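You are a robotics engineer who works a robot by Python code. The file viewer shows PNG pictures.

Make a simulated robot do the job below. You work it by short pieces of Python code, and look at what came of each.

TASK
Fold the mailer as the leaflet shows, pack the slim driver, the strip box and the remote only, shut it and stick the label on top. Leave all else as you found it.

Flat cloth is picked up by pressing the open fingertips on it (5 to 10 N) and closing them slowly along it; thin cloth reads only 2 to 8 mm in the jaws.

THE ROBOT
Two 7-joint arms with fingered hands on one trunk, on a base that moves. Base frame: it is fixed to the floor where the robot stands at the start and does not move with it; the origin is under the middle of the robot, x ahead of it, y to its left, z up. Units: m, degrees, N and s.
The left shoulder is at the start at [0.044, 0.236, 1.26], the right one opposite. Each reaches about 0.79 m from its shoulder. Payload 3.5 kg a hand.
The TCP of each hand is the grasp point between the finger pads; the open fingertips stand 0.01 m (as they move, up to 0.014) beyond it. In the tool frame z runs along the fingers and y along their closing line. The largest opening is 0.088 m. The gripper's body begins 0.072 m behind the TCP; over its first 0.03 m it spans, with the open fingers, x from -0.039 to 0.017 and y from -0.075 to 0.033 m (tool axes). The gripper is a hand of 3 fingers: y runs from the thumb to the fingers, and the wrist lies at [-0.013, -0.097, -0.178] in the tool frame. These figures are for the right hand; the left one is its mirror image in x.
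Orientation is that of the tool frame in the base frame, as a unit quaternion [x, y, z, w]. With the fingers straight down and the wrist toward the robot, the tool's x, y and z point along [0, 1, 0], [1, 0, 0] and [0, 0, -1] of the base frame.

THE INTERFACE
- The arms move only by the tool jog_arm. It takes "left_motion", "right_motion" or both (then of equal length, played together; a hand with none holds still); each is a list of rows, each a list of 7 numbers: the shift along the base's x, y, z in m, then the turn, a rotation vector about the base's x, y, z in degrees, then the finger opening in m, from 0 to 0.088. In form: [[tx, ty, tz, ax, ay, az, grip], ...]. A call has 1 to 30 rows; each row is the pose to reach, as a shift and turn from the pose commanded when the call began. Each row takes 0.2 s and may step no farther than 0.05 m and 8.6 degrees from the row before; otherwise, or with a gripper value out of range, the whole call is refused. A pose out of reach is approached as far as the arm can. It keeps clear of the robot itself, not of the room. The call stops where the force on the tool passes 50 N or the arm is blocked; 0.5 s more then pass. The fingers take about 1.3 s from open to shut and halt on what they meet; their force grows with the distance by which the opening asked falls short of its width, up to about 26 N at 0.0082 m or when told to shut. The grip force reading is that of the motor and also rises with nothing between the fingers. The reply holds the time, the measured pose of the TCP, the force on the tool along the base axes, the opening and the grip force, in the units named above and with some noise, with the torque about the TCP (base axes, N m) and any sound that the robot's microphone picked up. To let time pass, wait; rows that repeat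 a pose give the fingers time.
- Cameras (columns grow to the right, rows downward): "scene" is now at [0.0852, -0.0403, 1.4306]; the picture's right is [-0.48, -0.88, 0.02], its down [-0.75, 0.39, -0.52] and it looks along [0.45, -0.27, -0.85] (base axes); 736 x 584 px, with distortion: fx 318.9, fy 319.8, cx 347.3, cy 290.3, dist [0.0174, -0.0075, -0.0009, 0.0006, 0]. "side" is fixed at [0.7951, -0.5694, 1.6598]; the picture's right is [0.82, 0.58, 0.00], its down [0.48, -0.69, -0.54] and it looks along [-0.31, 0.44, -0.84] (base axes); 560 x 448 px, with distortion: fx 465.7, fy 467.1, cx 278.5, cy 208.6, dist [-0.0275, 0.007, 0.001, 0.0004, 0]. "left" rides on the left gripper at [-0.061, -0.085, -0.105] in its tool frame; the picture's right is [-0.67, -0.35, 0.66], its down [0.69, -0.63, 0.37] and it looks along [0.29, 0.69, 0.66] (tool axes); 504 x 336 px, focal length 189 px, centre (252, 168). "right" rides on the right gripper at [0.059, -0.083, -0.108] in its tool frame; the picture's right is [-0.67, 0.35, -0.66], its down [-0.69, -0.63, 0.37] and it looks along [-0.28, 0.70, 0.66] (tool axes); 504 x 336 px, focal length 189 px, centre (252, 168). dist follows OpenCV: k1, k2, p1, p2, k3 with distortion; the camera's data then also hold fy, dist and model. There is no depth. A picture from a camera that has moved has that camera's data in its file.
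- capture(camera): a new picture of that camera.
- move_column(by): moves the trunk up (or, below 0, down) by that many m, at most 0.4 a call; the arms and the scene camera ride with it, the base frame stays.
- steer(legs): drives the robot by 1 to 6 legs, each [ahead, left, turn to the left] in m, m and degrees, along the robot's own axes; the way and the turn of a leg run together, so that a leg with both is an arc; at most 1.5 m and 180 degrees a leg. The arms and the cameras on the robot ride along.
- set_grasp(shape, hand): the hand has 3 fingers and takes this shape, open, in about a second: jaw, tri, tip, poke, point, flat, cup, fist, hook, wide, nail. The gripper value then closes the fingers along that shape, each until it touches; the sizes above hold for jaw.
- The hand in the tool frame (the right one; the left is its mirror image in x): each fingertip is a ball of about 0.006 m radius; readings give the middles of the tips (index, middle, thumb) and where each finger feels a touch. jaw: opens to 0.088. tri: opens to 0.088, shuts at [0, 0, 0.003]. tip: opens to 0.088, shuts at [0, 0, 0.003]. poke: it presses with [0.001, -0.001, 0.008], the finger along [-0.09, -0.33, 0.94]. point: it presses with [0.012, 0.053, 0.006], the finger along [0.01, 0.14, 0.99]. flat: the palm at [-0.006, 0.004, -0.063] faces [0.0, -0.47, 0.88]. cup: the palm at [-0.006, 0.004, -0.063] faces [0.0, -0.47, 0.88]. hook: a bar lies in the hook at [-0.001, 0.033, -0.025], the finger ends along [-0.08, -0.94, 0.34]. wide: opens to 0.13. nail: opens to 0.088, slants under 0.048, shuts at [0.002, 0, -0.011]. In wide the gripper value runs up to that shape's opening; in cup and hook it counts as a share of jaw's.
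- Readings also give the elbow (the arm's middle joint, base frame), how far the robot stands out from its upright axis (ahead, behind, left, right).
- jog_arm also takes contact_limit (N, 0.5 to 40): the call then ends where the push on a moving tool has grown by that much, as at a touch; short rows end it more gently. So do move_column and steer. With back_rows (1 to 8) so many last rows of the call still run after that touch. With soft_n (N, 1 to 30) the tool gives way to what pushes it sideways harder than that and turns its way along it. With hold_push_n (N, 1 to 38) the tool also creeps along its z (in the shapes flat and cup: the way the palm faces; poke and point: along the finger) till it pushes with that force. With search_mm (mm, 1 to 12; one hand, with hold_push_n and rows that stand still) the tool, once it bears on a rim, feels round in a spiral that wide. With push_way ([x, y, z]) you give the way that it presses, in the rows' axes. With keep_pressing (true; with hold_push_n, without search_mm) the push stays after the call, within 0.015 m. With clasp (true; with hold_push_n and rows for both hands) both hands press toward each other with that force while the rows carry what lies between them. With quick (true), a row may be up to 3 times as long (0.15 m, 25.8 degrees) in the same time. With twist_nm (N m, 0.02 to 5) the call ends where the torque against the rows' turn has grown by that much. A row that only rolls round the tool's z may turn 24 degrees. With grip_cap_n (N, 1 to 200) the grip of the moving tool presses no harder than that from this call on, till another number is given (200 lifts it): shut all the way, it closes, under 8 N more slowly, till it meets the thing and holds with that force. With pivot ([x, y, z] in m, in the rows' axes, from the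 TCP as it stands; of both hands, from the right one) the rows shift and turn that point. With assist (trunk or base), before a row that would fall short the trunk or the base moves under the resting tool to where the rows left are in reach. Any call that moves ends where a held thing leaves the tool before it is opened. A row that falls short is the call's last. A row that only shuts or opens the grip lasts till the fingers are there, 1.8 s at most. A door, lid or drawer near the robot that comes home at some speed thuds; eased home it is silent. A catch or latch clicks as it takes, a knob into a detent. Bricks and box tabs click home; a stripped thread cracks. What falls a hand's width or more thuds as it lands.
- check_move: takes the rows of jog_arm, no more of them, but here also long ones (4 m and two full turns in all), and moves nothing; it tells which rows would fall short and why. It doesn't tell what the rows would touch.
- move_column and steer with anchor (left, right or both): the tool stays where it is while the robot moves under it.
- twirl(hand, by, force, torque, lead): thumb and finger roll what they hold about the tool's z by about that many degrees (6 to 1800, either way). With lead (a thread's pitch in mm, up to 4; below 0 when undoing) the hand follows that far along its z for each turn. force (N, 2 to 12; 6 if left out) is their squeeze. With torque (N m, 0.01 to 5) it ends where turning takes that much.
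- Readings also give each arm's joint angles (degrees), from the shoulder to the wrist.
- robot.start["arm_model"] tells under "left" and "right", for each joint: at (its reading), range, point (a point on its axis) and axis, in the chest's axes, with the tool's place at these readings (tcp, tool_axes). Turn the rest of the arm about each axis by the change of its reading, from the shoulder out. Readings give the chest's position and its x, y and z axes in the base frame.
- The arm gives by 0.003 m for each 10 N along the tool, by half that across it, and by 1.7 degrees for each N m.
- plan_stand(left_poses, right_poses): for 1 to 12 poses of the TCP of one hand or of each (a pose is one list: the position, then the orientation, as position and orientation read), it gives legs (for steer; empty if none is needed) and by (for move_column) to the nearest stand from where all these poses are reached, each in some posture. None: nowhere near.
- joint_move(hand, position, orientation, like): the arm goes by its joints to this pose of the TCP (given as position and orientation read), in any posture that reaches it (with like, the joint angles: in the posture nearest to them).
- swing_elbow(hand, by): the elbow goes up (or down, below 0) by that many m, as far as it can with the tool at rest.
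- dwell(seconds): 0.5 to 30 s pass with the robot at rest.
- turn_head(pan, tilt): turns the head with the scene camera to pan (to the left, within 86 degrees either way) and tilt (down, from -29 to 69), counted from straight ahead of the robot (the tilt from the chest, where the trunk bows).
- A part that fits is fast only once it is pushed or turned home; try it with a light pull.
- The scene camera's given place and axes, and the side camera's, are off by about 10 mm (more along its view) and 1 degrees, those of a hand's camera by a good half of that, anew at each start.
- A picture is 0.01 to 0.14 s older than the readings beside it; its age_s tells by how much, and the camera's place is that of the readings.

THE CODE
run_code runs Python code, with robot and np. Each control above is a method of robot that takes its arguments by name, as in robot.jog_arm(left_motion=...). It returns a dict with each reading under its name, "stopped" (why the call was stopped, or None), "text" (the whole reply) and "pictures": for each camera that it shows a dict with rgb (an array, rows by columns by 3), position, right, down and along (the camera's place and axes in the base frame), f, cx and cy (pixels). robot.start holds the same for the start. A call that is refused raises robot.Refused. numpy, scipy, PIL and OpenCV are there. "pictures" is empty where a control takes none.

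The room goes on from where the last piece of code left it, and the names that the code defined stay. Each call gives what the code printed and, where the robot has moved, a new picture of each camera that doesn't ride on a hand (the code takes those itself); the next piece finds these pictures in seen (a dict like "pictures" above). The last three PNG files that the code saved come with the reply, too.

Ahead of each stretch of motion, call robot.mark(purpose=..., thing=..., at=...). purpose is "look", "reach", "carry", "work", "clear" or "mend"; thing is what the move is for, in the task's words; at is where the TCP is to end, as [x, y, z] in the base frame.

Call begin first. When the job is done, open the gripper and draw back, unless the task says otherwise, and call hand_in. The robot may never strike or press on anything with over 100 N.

Request:
begin()

```text
The code runs in /workdir/runs/start0.
time_s: 0.0
left_position: [0.4662, -0.0335, 1.132]
left_orientation: [0.707, 0.707, 0.0, -0.001]
left_force: [0.7, -0.4, 0.6]
left_moment: [0.03, 0.02, 0.0]
left_width: 0.0876
left_gripper_force: 0.0
left_shape: jaw
left_fingertips: [[-0.0052, 0.0489, 0.0021], [0.0087, 0.0499, 0.0026], [-0.0001, -0.05, 0.0007]]
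left_joint angles: [75.1, 18.1, -46.4, 101.9, 94.6, -144.8, 129.9]
left_elbow: [0.3348, 0.2353, 1.186]
right_position: [0.2651, -0.3854, 0.9966]
right_orientation: [0.707, 0.707, -0.001, -0.001]
right_force: [0.0, -0.3, 0.4]
right_moment: [-0.03, 0.01, 0.01]
right_width: 0.0878
right_gripper_force: 0.0
right_shape: jaw
right_fingertips: [[0.0045, 0.0489, 0.0019], [-0.0093, 0.0496, 0.0029], [0.0002, -0.0491, 0.0014]]
right_joint angles: [-59.5, 84.6, 34.1, 143.6, 56.5, -51.3, 66.5]
right_elbow: [-0.0663, -0.5287, 1.2783]
trunk travel left (down, up): [-0.323, 0.131]
robot x, y, heading: [0.0028, -0.0026, 0.1]
stands out: [0.53, 0.23, 0.311, 0.598]
chest position: [-0.0133, -0.002, 1.2485]
chest axes: [[0.9988, 0.0001, -0.0488], [0.0, 1.0, 0.0016], [0.0488, -0.0016, 0.9988]]
head pan, tilt: [-28.4, 55.8]
at 0 s; pictures: scene, side
```

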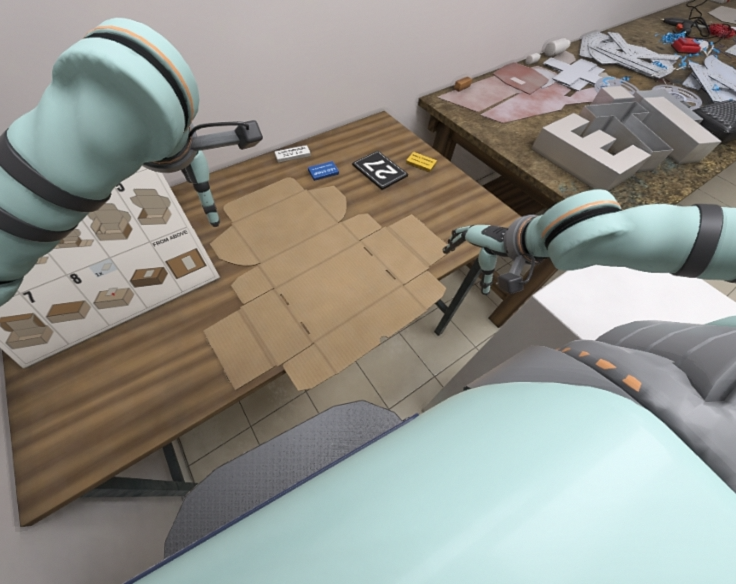

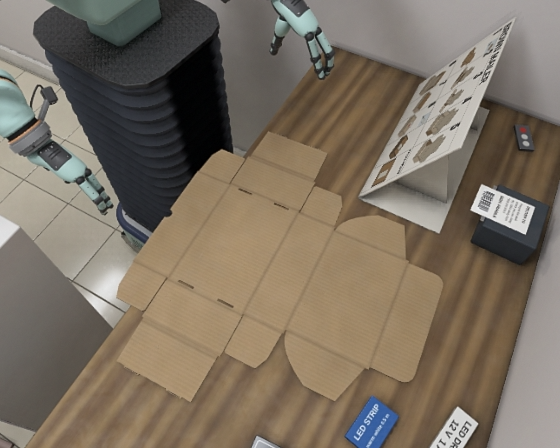

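```python
import numpy as np, cv2, json
from PIL import Image
print(robot.start.keys())
for k,v in robot.start.items():
    if k not in('pictures','text'): print(k, v if k!='arm_model' else json.dumps(v))
P={}
for c in ['scene','side','left','right']:
    r=robot.capture(camera=c)
    P[c]=r['pictures'][c]
    print(c,{k:v for k,v in P[c].items() if k!='rgb'})
def save(name,rgb,s=2,box=None):
    im=Image.fromarray(np.asarray(rgb).astype(np.uint8))
    if box: im=im.crop(box)
    im=im.resize((int(im.width*s),int(im.height*s)),Image.LANCZOS); im.save(name)
save('a_left.png',P['left']['rgb'],2.5)
save('a_right.png',P['right']['rgb'],2.5)
save('a_side.png',P['side']['rgb'],2.5)
```

```text
dict_keys(['stopped', 'text', 'time_s', 'left_position', 'left_orientation', 'left_force', 'left_moment', 'left_width', 'left_gripper_force', 'left_shape', 'left_fingertips', 'left_joint angles', 'left_elbow', 'right_position', 'right_orientation', 'right_force', 'right_moment', 'right_width', 'right_gripper_force', 'right_shape', 'right_fingertips', 'right_joint angles', 'right_elbow', 'trunk travel left (down, up)', 'robot x, y, heading', 'stands out', 'chest position', 'chest axes', 'head pan, tilt', 'pictures', 'arm_model'])
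stopped None
time_s 0.0
left_position [0.4662, -0.0335, 1.132]
left_orientation [0.707, 0.707, 0.0, -0.001]
left_force [0.7, -0.4, 0.6]
left_moment [0.03, 0.02, 0.0]
left_width 0.0876
left_gripper_force 0.0
left_shape jaw
left_fingertips [[-0.0052, 0.0489, 0.0021], [0.0087, 0.0499, 0.0026], [-0.0001, -0.05, 0.0007]]
left_joint angles [75.1, 18.1, -46.4, 101.9, 94.6, -144.8, 129.9]
left_elbow [0.3348, 0.2353, 1.186]
right_position [0.2651, -0.3854, 0.9966]
right_orientation [0.707, 0.707, -0.001, -0.001]
right_force [0.0, -0.3, 0.4]
right_moment [-0.03, 0.01, 0.01]
right_width 0.0878
right_gripper_force 0.0
right_shape jaw
right_fingertips [[0.0045, 0.0489, 0.0019], [-0.0093, 0.0496, 0.0029], [0.0002, -0.0491, 0.0014]]
right_joint angles [-59.5, 84.6, 34.1, 143.6, 56.5, -51.3, 66.5]
right_elbow [-0.0663, -0.5287, 1.2783]
trunk travel left (down, up) [-0.323, 0.131]
robot x, y, heading [0.0028, -0.0026, 0.1]
stands out [0.53, 0.23, 0.311, 0.598]
chest position [-0.0133, -0.002, 1.2485]
chest axes [[0.9988, 0.0001, -0.0488], [0.0, 1.0, 0.0016], [0.0488, -0.0016, 0.9988]]
head pan, tilt [-28.4, 55.8]
arm_model {"left": {"at": [75.1, 18.09, -46.38, 101.85, 94.63, -144.8, 129.93], "range": [[-66.0, 170.0], [-23.0, 147.0], [-147.0, 147.0], [2.0, 144.0], [-164.0, 164.0], [-164.0, 164.0], [-172.0, 172.0]], "point": [[0.0382, 0.175, 0.0008], [0.0574, 0.2381, 0.0149], [0.1448, 0.2462, -0.0068], [0.3539, 0.2397, -0.0451], [0.381, 0.1559, -0.0071], [0.3781, -0.0165, 0.0827], [0.4133, -0.0166, 0.0404]], "axis": [[0.0003, -0.9558, -0.294], [0.2559, -0.2841, 0.924], [-0.9666, -0.0905, 0.2398], [-0.1745, -0.4528, -0.8744], [0.0148, 0.8867, -0.4621], [-0.8302, 0.5559, -0.0422], [-0.6401, 0.0022, 0.7683]], "slides": [false, false, false, false, false, false, false], "tcp": [0.4836, -0.0296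, -0.0902], "tool_axes": [[0.0003, 1.0, -0.0026], [0.9988, -0.0002, 0.0489], [0.0489, -0.0026, -0.9988]]}, "right": {"at": [-59.48, 84.58, 34.08, 143.62, 56.46, -51.27, 66.54], "range": [[-66.0, 170.0], [-23.0, 147.0], [-147.0, 147.0], [2.0, 144.0], [-164.0, 164.0], [-164.0, 164.0], [-172.0, 172.0]], "point": [[0.0382, -0.171, 0.0014], [0.021, -0.2355, 0.0108], [-0.0089, -0.3203, 0.0187], [-0.0538, -0.5282, 0.0266], [0.0322, -0.5014, -0.0066], [0.184, -0.3936, -0.0624], [0.2192, -0.3937, -0.1047]], "axis": [[-0.0005, -0.9549, 0.2971], [-0.509, 0.2559, 0.8218], [-0.3314, -0.9394, 0.0873], [0.3727, -0.0453, 0.9269], [0.781, 0.5548, -0.2869], [0.9307, -0.3438, 0.1252], [0.6402, -0.0018, -0.7682]], "slides": [false, false, false, false, false, false, false], "tcp": [0.2894, -0.3813, -0.2353], "tool_axes": [[-0.0007, 1.0, -0.0029], [0.9988, 0.0008, 0.0489], [0.0489, -0.0029, -0.9988]]}}
scene {'position': array([ 0.0852, -0.0403,  1.4306]), 'right': array([-0.4755, -0.8794,  0.0218]), 'down': array([-0.7542,  0.3948, -0.5247]), 'along': array([ 0.4528, -0.2659, -0.851 ]), 'f': 318.9, 'cx': 347.3, 'cy': 290.3, 'fy': 319.8, 'dist': array([ 0.0174, -0.0075, -0.0009,  0.0006,  0.    ]), 'model': 'radial', 'age_s': 0.025}
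side {'position': array([ 0.7951, -0.5694,  1.6598]), 'right': array([0.8181, 0.5751, 0.    ]), 'down': array([ 0.4834, -0.6876, -0.5418]), 'along': array([-0.3116,  0.4433, -0.8405]), 'f': 465.7, 'cx': 278.5, 'cy': 208.6, 'fy': 467.1, 'dist': array([-0.0275,  0.007 ,  0.001 ,  0.0004,  0.    ]), 'model': 'radial', 'age_s': 0.042}
left {'position': array([ 0.3818, -0.0938,  1.2378]), 'right': array([-0.3499, -0.6701, -0.6547]), 'down': array([-0.6312,  0.6851, -0.3637]), 'along': array([ 0.6922,  0.286 , -0.6626]), 'f': 189.0, 'cx': 252.0, 'cy': 168.0, 'age_s': 0.021}
right {'position': array([ 0.183 , -0.326 ,  1.1043]), 'right': array([ 0.3502, -0.6705,  0.654 ]), 'down': array([-0.6291, -0.6857, -0.3662]), 'along': array([ 0.694 , -0.2831, -0.662 ]), 'f': 189.0, 'cx': 252.0, 'cy': 168.0, 'age_s': 0.035}
at 0 s; pictures: a_left.png, a_right.png, a_side.png
```

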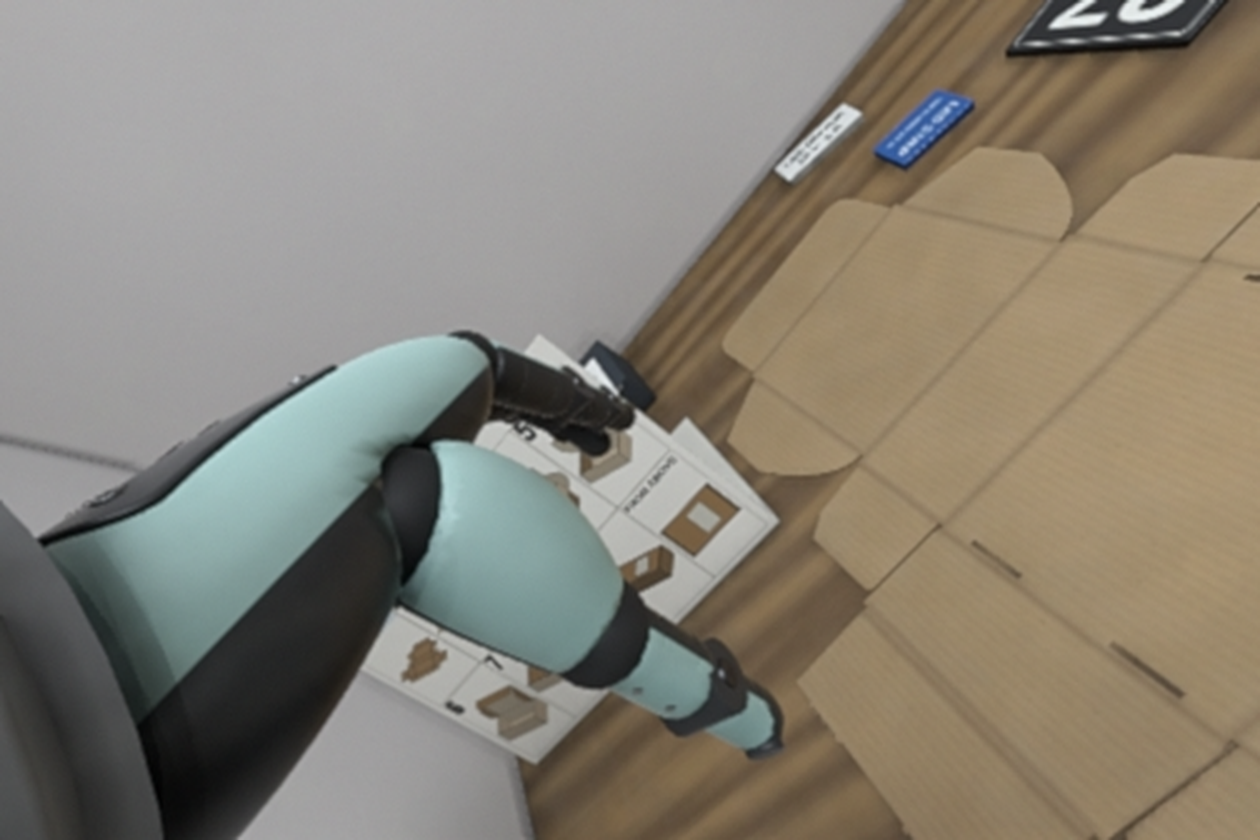

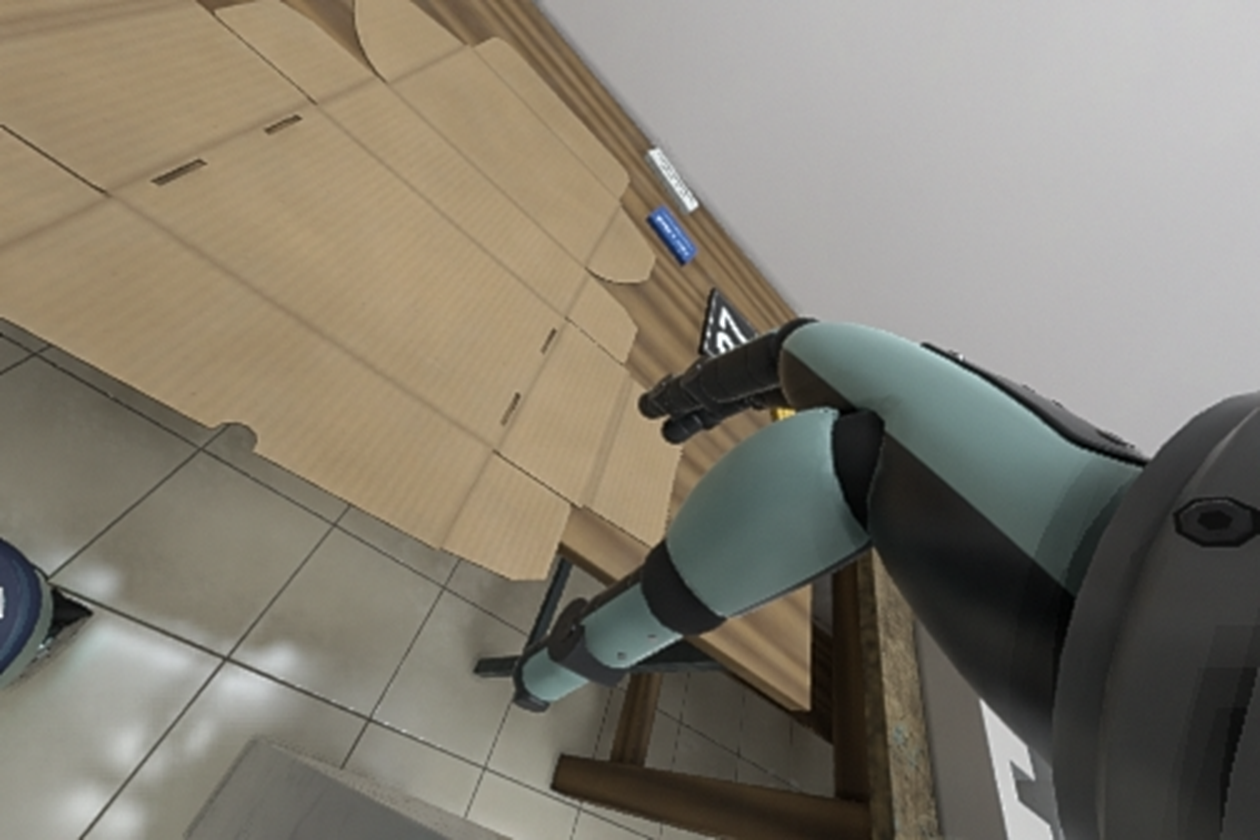

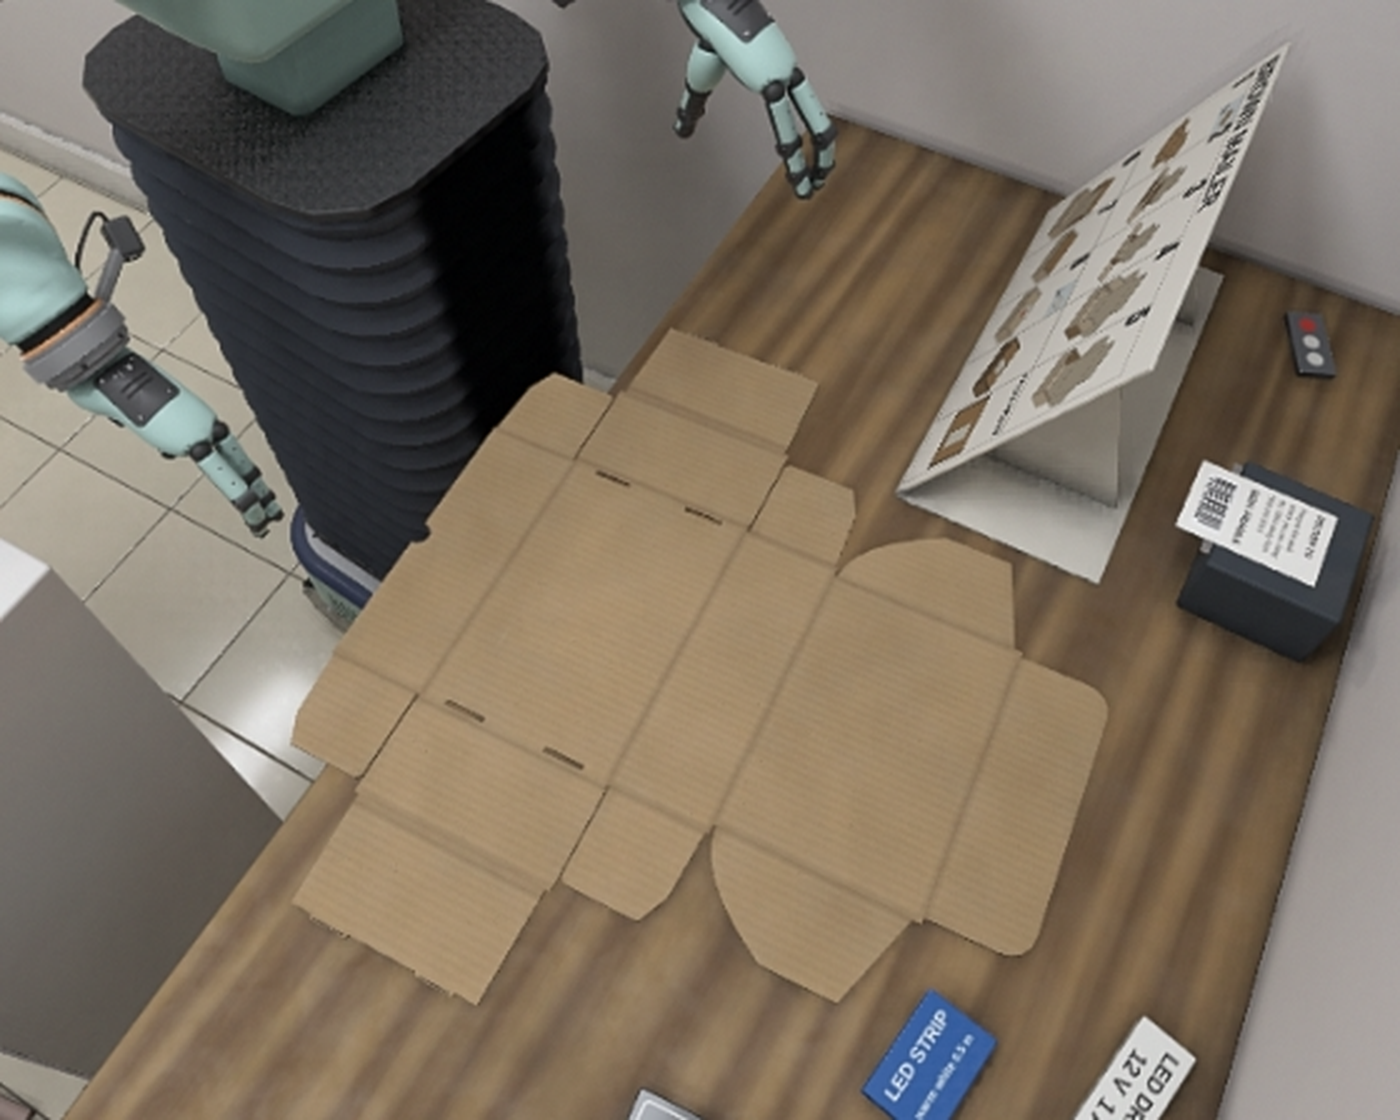

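```python
save('a1.png',P['scene']['rgb'],5,(0,150,240,390))
save('a2.png',P['scene']['rgb'],4,(180,100,480,400))
save('a3.png',P['side']['rgb'],6,(350,10,560,270))
```

```text
at 0 s; pictures: a1.png, a2.png, a3.png
```

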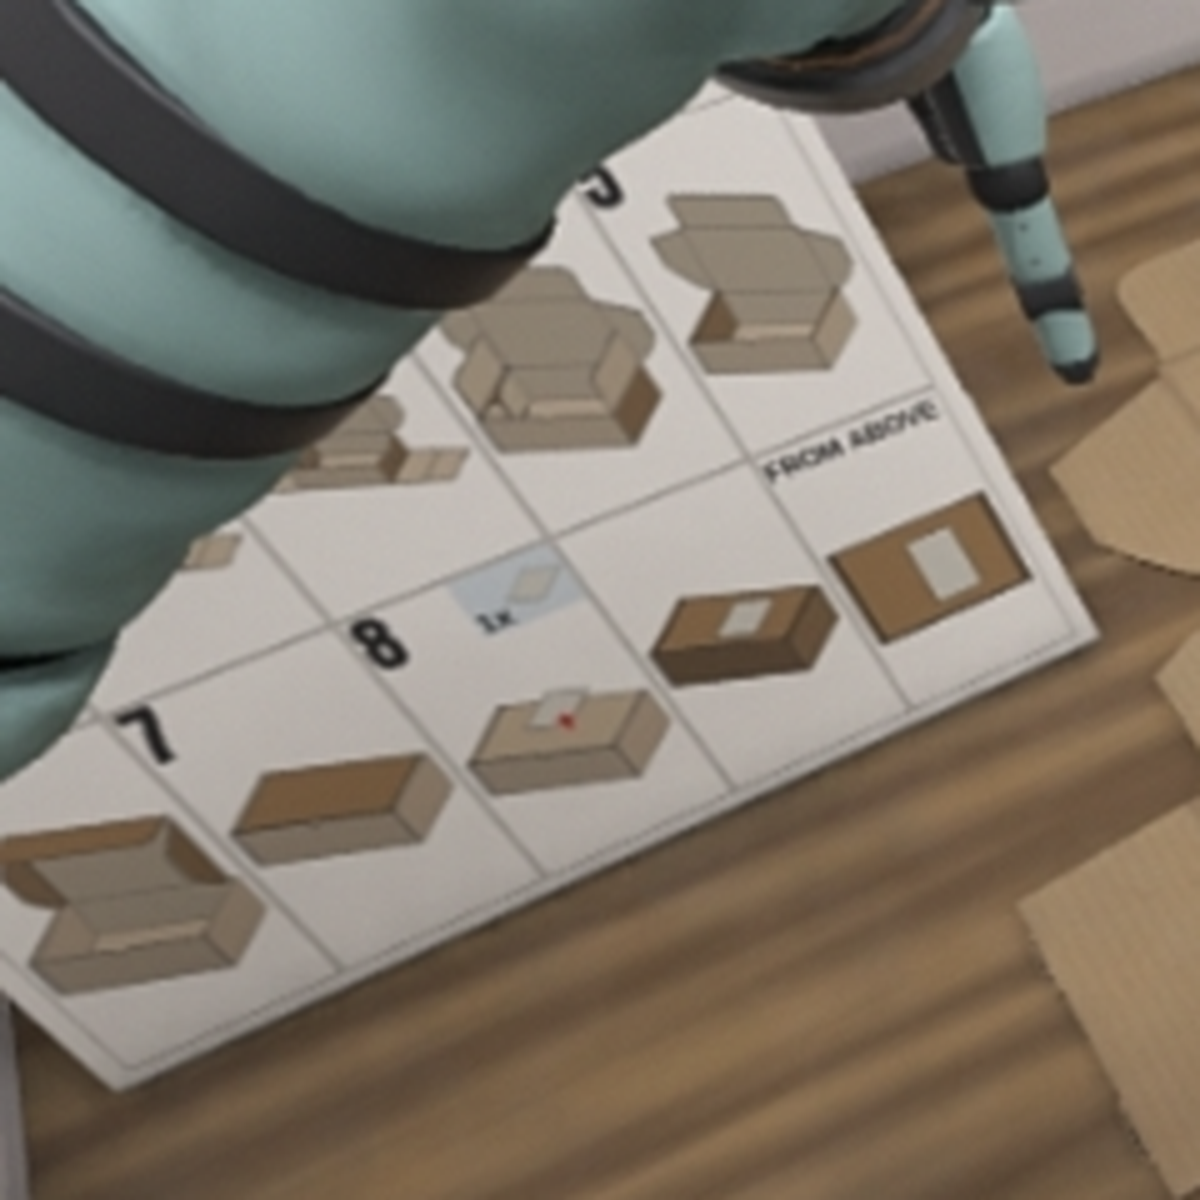

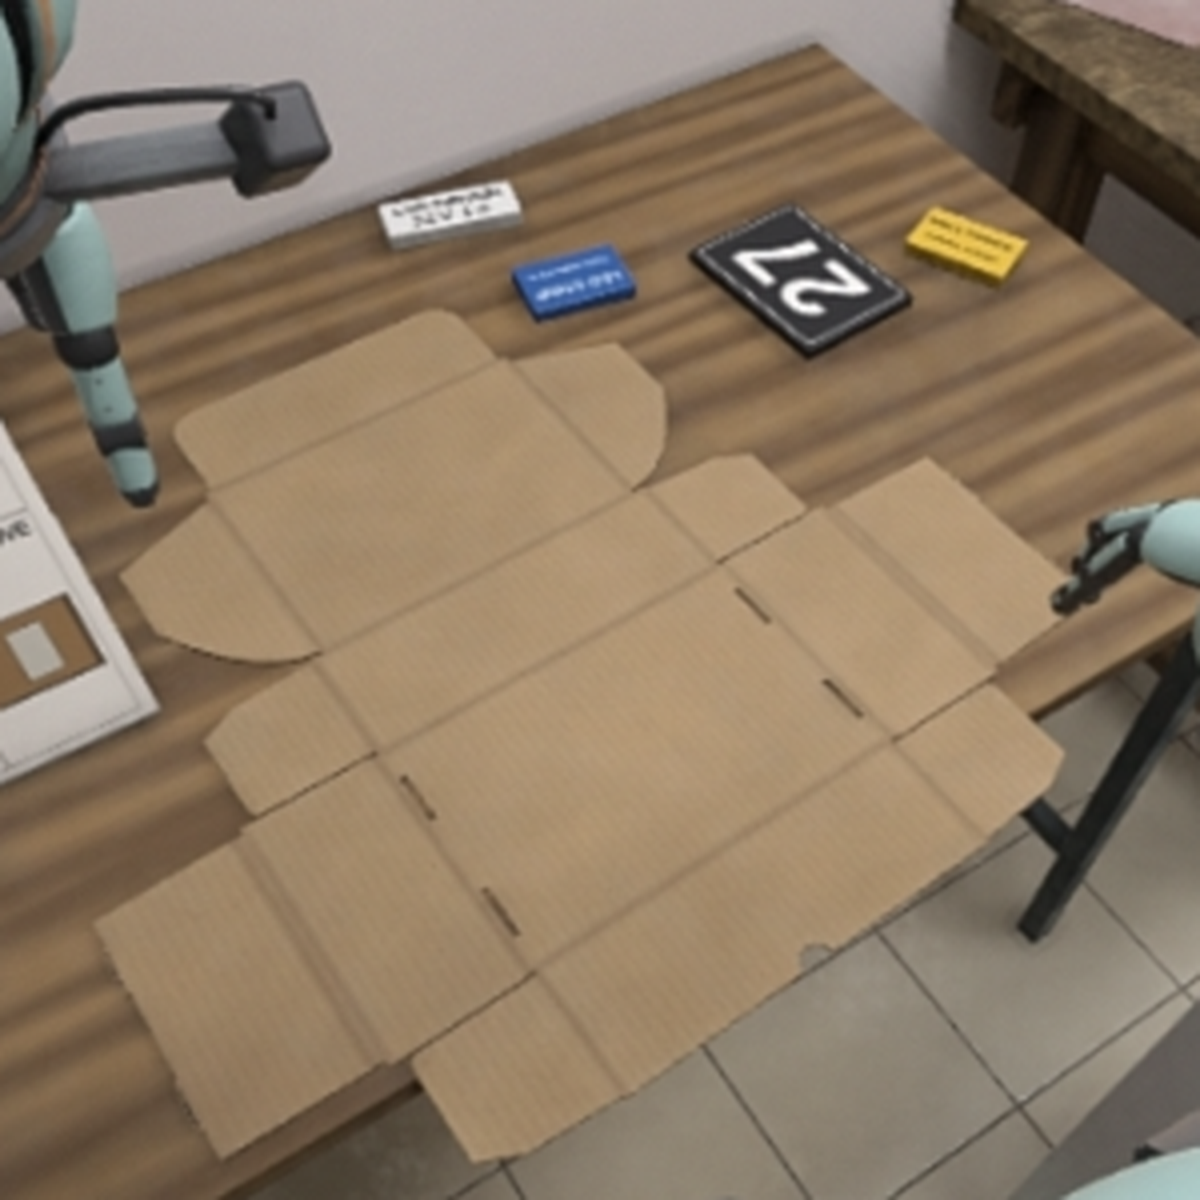

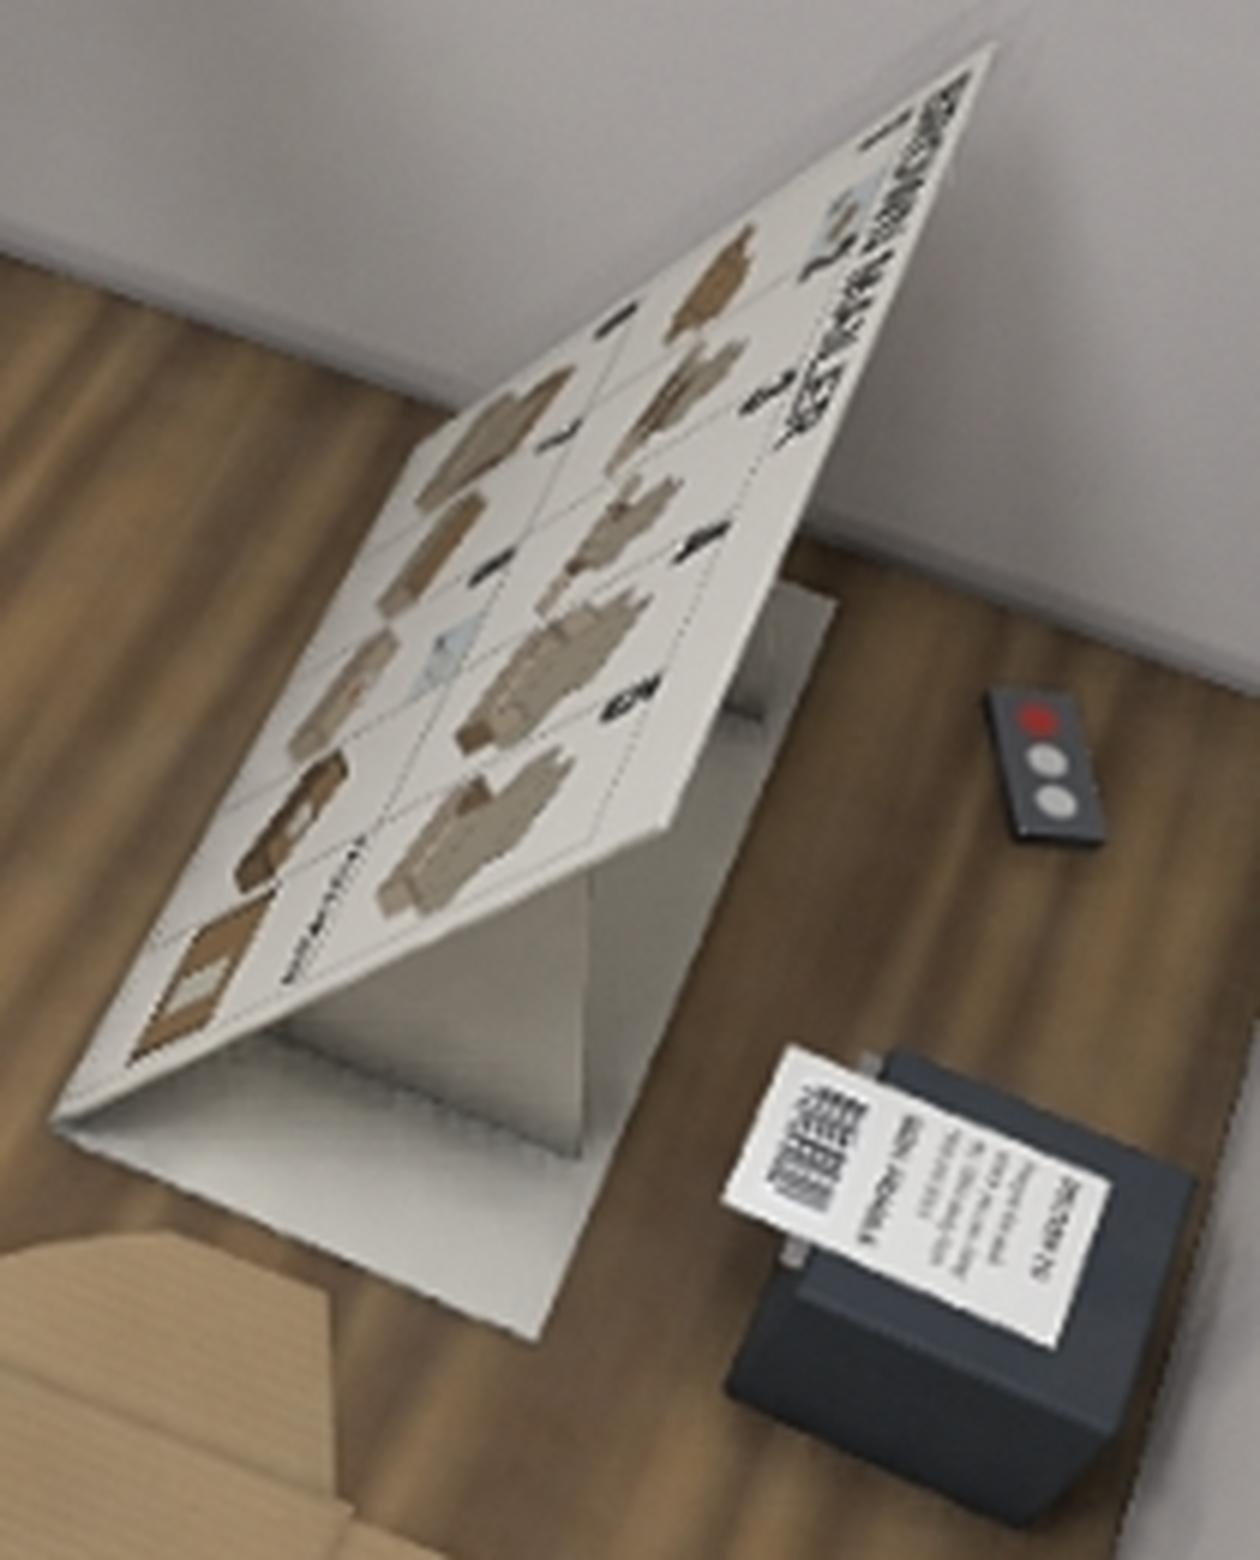

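```python
def KD(p):
    K=np.array([[p['f'],0,p['cx']],[0,p.get('fy',p['f']),p['cy']],[0,0,1.]])
    D=np.array(p.get('dist',np.zeros(5)),float)
    R=np.array([p['right'],p['down'],p['along']],float)
    U,_,Vt=np.linalg.svd(R); R=U@Vt
    return K,D,R,np.array(p['position'],float)
def proj(p,X):
    K,D,R,c=KD(p); X=np.atleast_2d(np.array(X,float))
    Y=(X-c)@R.T
    uv,_=cv2.projectPoints(Y.reshape(-1,1,3),np.zeros(3),np.zeros(3),K,D)
    return uv.reshape(-1,2)
def ray(p,uv):
    K,D,R,c=KD(p)
    n=cv2.undistortPoints(np.array(uv,float).reshape(-1,1,2),K,D).reshape(-1,2)
    d=np.c_[n,np.ones(len(n))]@R
    return c,d/np.linalg.norm(d,axis=1,keepdims=True)
def onz(p,uv,z):
    c,d=ray(p,uv); t=(z-c[2])/d[:,2]
    return c+d*t[:,None]
def tri(obs):
    A=np.zeros((3,3));b=np.zeros(3);L=[]
    for p,uv in obs:
        c,d=ray(p,uv);d=d[0];M=np.eye(3)-np.outer(d,d);A+=M;b+=M@c;L.append((c,M))
    X=np.linalg.solve(A,b)
    return X,[round(float(np.linalg.norm(M@(X-c))),4) for c,M in L]
def cs(u,v,s,box=(0,0)): return ((u+0.5)/s-0.5+box[0],(v+0.5)/s-0.5+box[1])
# floor corners: front-left, back-left, back-right, front-right
sc=[cs(*q,4,(180,100)) for q in [(535,971),(377,753),(719,562),(893,740)]]
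sd=[cs(*q,2.5) for q in [(577,458),(748,530),(607,789),(416,694)]]
lf=[cs(*q,2.5) for q in [(1233,743),(940,526),(1206,261)]]
rt=[cs(*q,2.5) for q in [(108,194),(317,104),(565,319),(495,452)]]
for i in range(4):
    print(i,tri([(P['scene'],sc[i]),(P['side'],sd[i])]))
    o=[(P['scene'],sc[i]),(P['side'],sd[i]),(P['right'],rt[i])]
    if i<3:o.append((P['left'],lf[i]))
    print('  ',tri(o))
```

```text
0 (array([ 0.34324   , -0.11556298,  0.7910515 ]), [0.002, 0.002])
   (array([ 0.34056573, -0.11781497,  0.79065486]), [0.0055, 0.0016, 0.0034, 0.0062])
1 (array([ 0.51357006, -0.09038322,  0.78801488]), [0.0001, 0.0001])
   (array([ 0.51139674, -0.09205386,  0.78705912]), [0.0028, 0.0029, 0.0022, 0.0056])
2 (array([ 0.55412446, -0.34777222,  0.77852587]), [0.0011, 0.0011])
   (array([ 0.5509798 , -0.34828363,  0.78325059]), [0.0035, 0.0039, 0.0034, 0.0075])
3 (array([ 0.37972527, -0.37311043,  0.7822855 ]), [0.0038, 0.0038])
   (array([ 0.38123529, -0.373859  ,  0.78521562]), [0.0048, 0.0038, 0.0031])
at 0 s; pictures: none, as the robot has not moved
```

```python
def rect(p,z,x0,x1,y0,y1,res=0.001,grid=0.05):
    # image: up=+x, left=+y
    xs=np.arange(x1,x0,-res); ys=np.arange(y1,y0,-res)
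    X,Y=np.meshgrid(xs,ys,indexing='ij')
    pts=np.c_[X.ravel(),Y.ravel(),np.full(X.size,z)]
    K,D,R,c=KD(p); Q=(pts-c)@R.T
    a=Q[:,0]/Q[:,2]; b=Q[:,1]/Q[:,2]; r2=a*a+b*b
    k=1+D[0]*r2+D[1]*r2**2+D[4]*r2**3
    u=(a*k+2*D[2]*a*b+D[3]*(r2+2*a*a))*K[0,0]+K[0,2]; v=(b*k+D[2]*(r2+2*b*b)+2*D[3]*a*b)*K[1,1]+K[1,2]
    u[(Q[:,2]<=0)|(r2>4)]=-10
    im=cv2.remap(np.asarray(p['rgb']).astype(np.uint8),u.reshape(X.shape).astype(np.float32),v.reshape(X.shape).astype(np.float32),cv2.INTER_CUBIC)
    im=np.ascontiguousarray(im)
    if grid:
        for gx in np.arange(np.ceil(x0/grid)*grid,x1,grid):
            for gy in np.arange(np.ceil(y0/grid)*grid,y1,grid):
                cv2.drawMarker(im,(int(round((y1-gy)/res)),int(round((x1-gx)/res))),(0,255,255),cv2.MARKER_CROSS,7,1)
            cv2.putText(im,'%.2f'%gx,(2,int((x1-gx)/res)),cv2.FONT_HERSHEY_SIMPLEX,0.45,(255,255,0),1)
        for gy in np.arange(np.ceil(y0/grid)*grid,y1,grid):
            cv2.putText(im,'%.2f'%gy,(int((y1-gy)/res)-18,12),cv2.FONT_HERSHEY_SIMPLEX,0.4,(255,255,0),1)
    return im
Image.fromarray(rect(P['scene'],0.785,0.2,1.1,-0.9,0.5)).save('r1.png')
Image.fromarray(rect(P['side'],0.785,0.2,1.1,-0.9,0.5)).save('r2.png')
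```

```text
at 0 s; pictures: r1.png, r2.png
```

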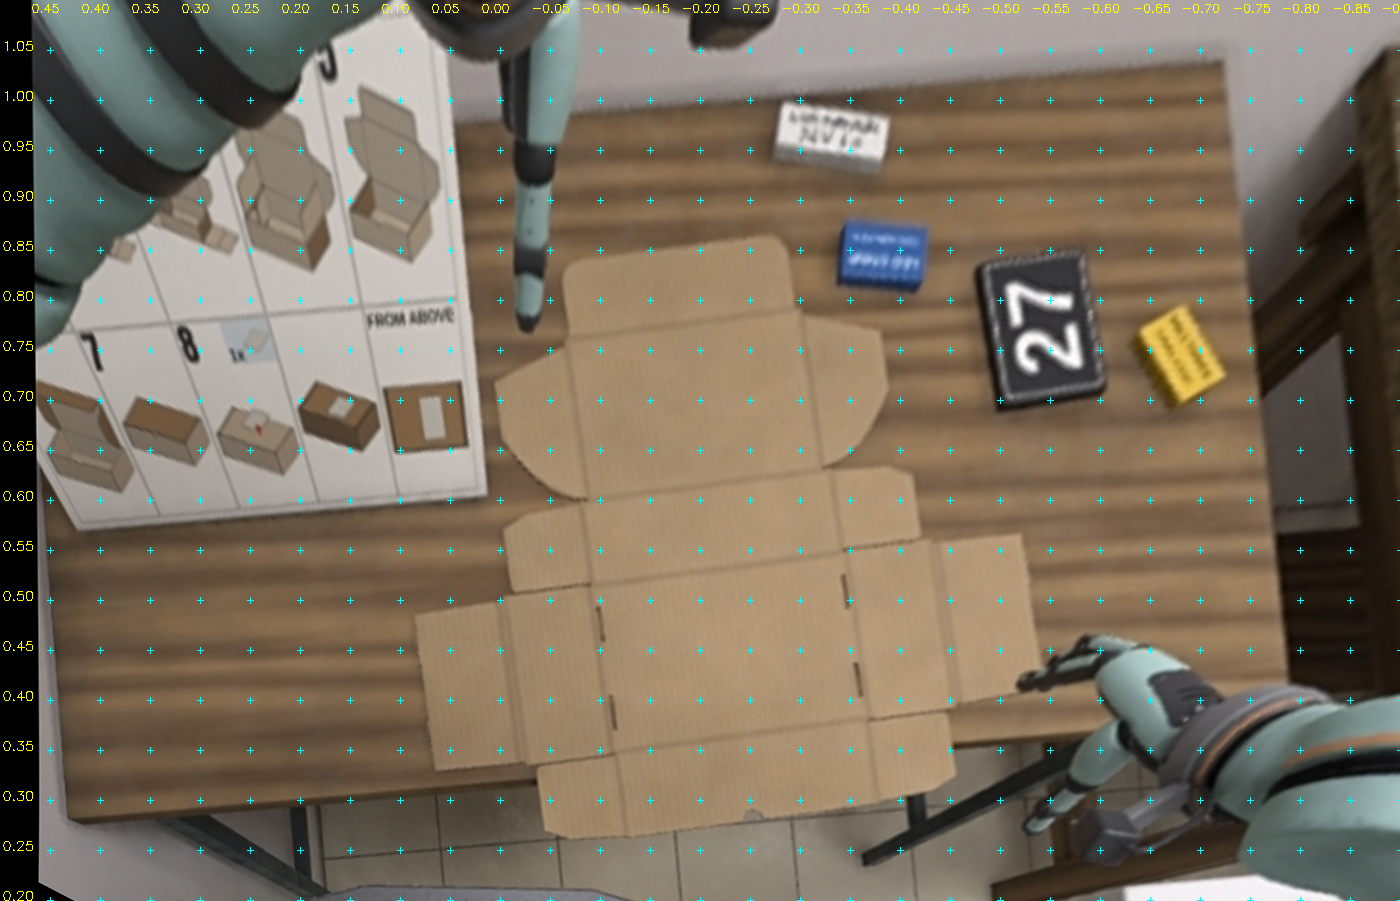

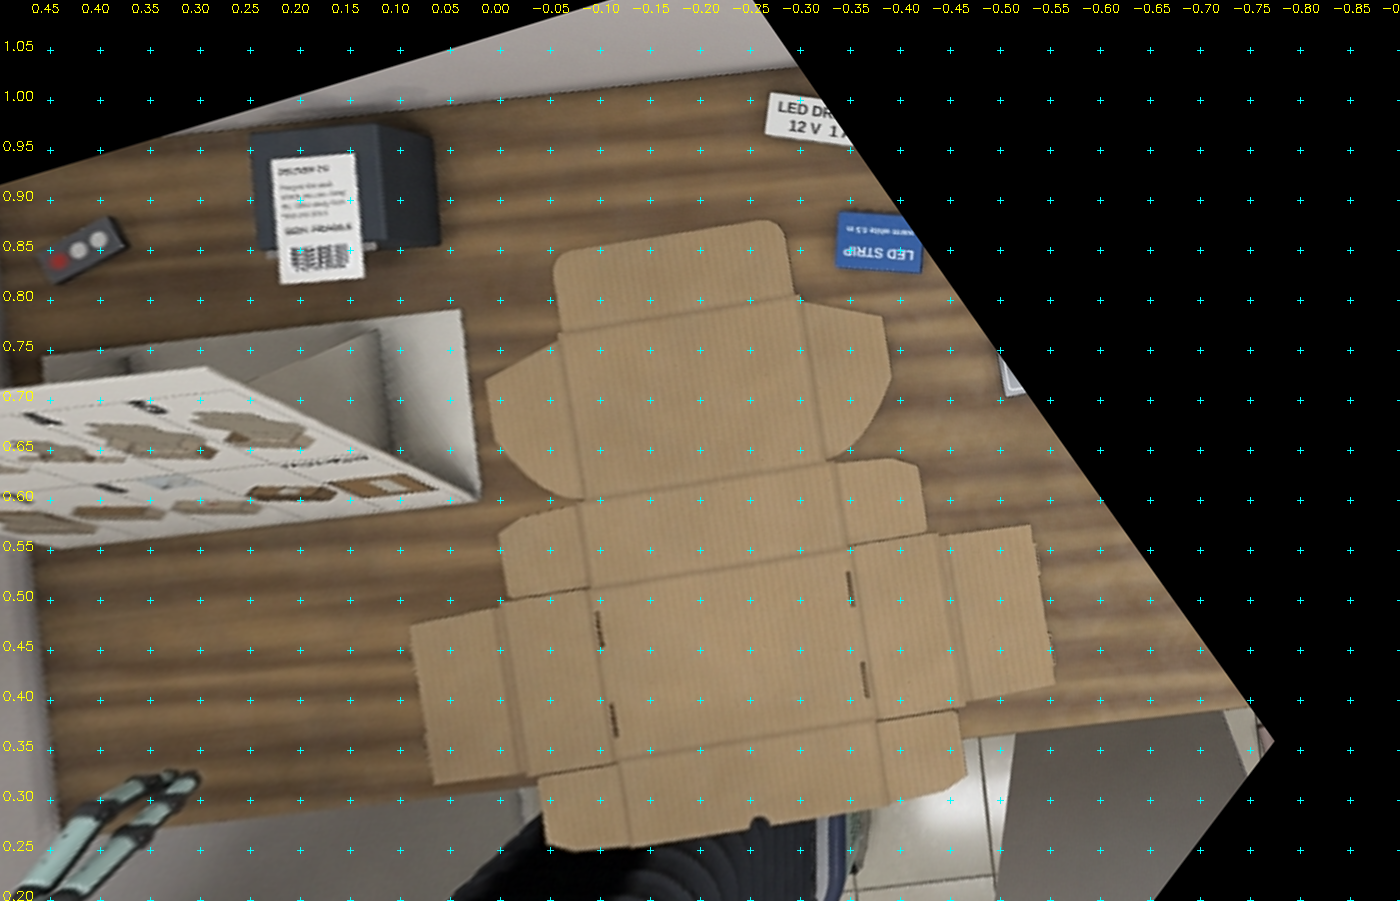

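```python
import time; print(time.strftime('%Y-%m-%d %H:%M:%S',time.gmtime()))
def avgcap(c,n=6):
    ps=[robot.capture(camera=c)['pictures'][c] for _ in range(n)]
    p=dict(ps[-1]); p['rgb']=np.mean([np.asarray(q['rgb'],float) for q in ps],0).round().astype(np.uint8); return p
for c in ['scene','side','left','right']: P[c]=avgcap(c)
P0=dict(P)
save('a1.png',P['side']['rgb'],6,(105,240,345,420))
save('a2.png',P['side']['rgb'],6,(210,120,450,330))
save('a3.png',P['right']['rgb'],5,(0,0,300,250))
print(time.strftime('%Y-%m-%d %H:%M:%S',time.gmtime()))
```

```text
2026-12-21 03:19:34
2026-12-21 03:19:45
at 0 s; pictures: a1.png, a2.png, a3.png
```

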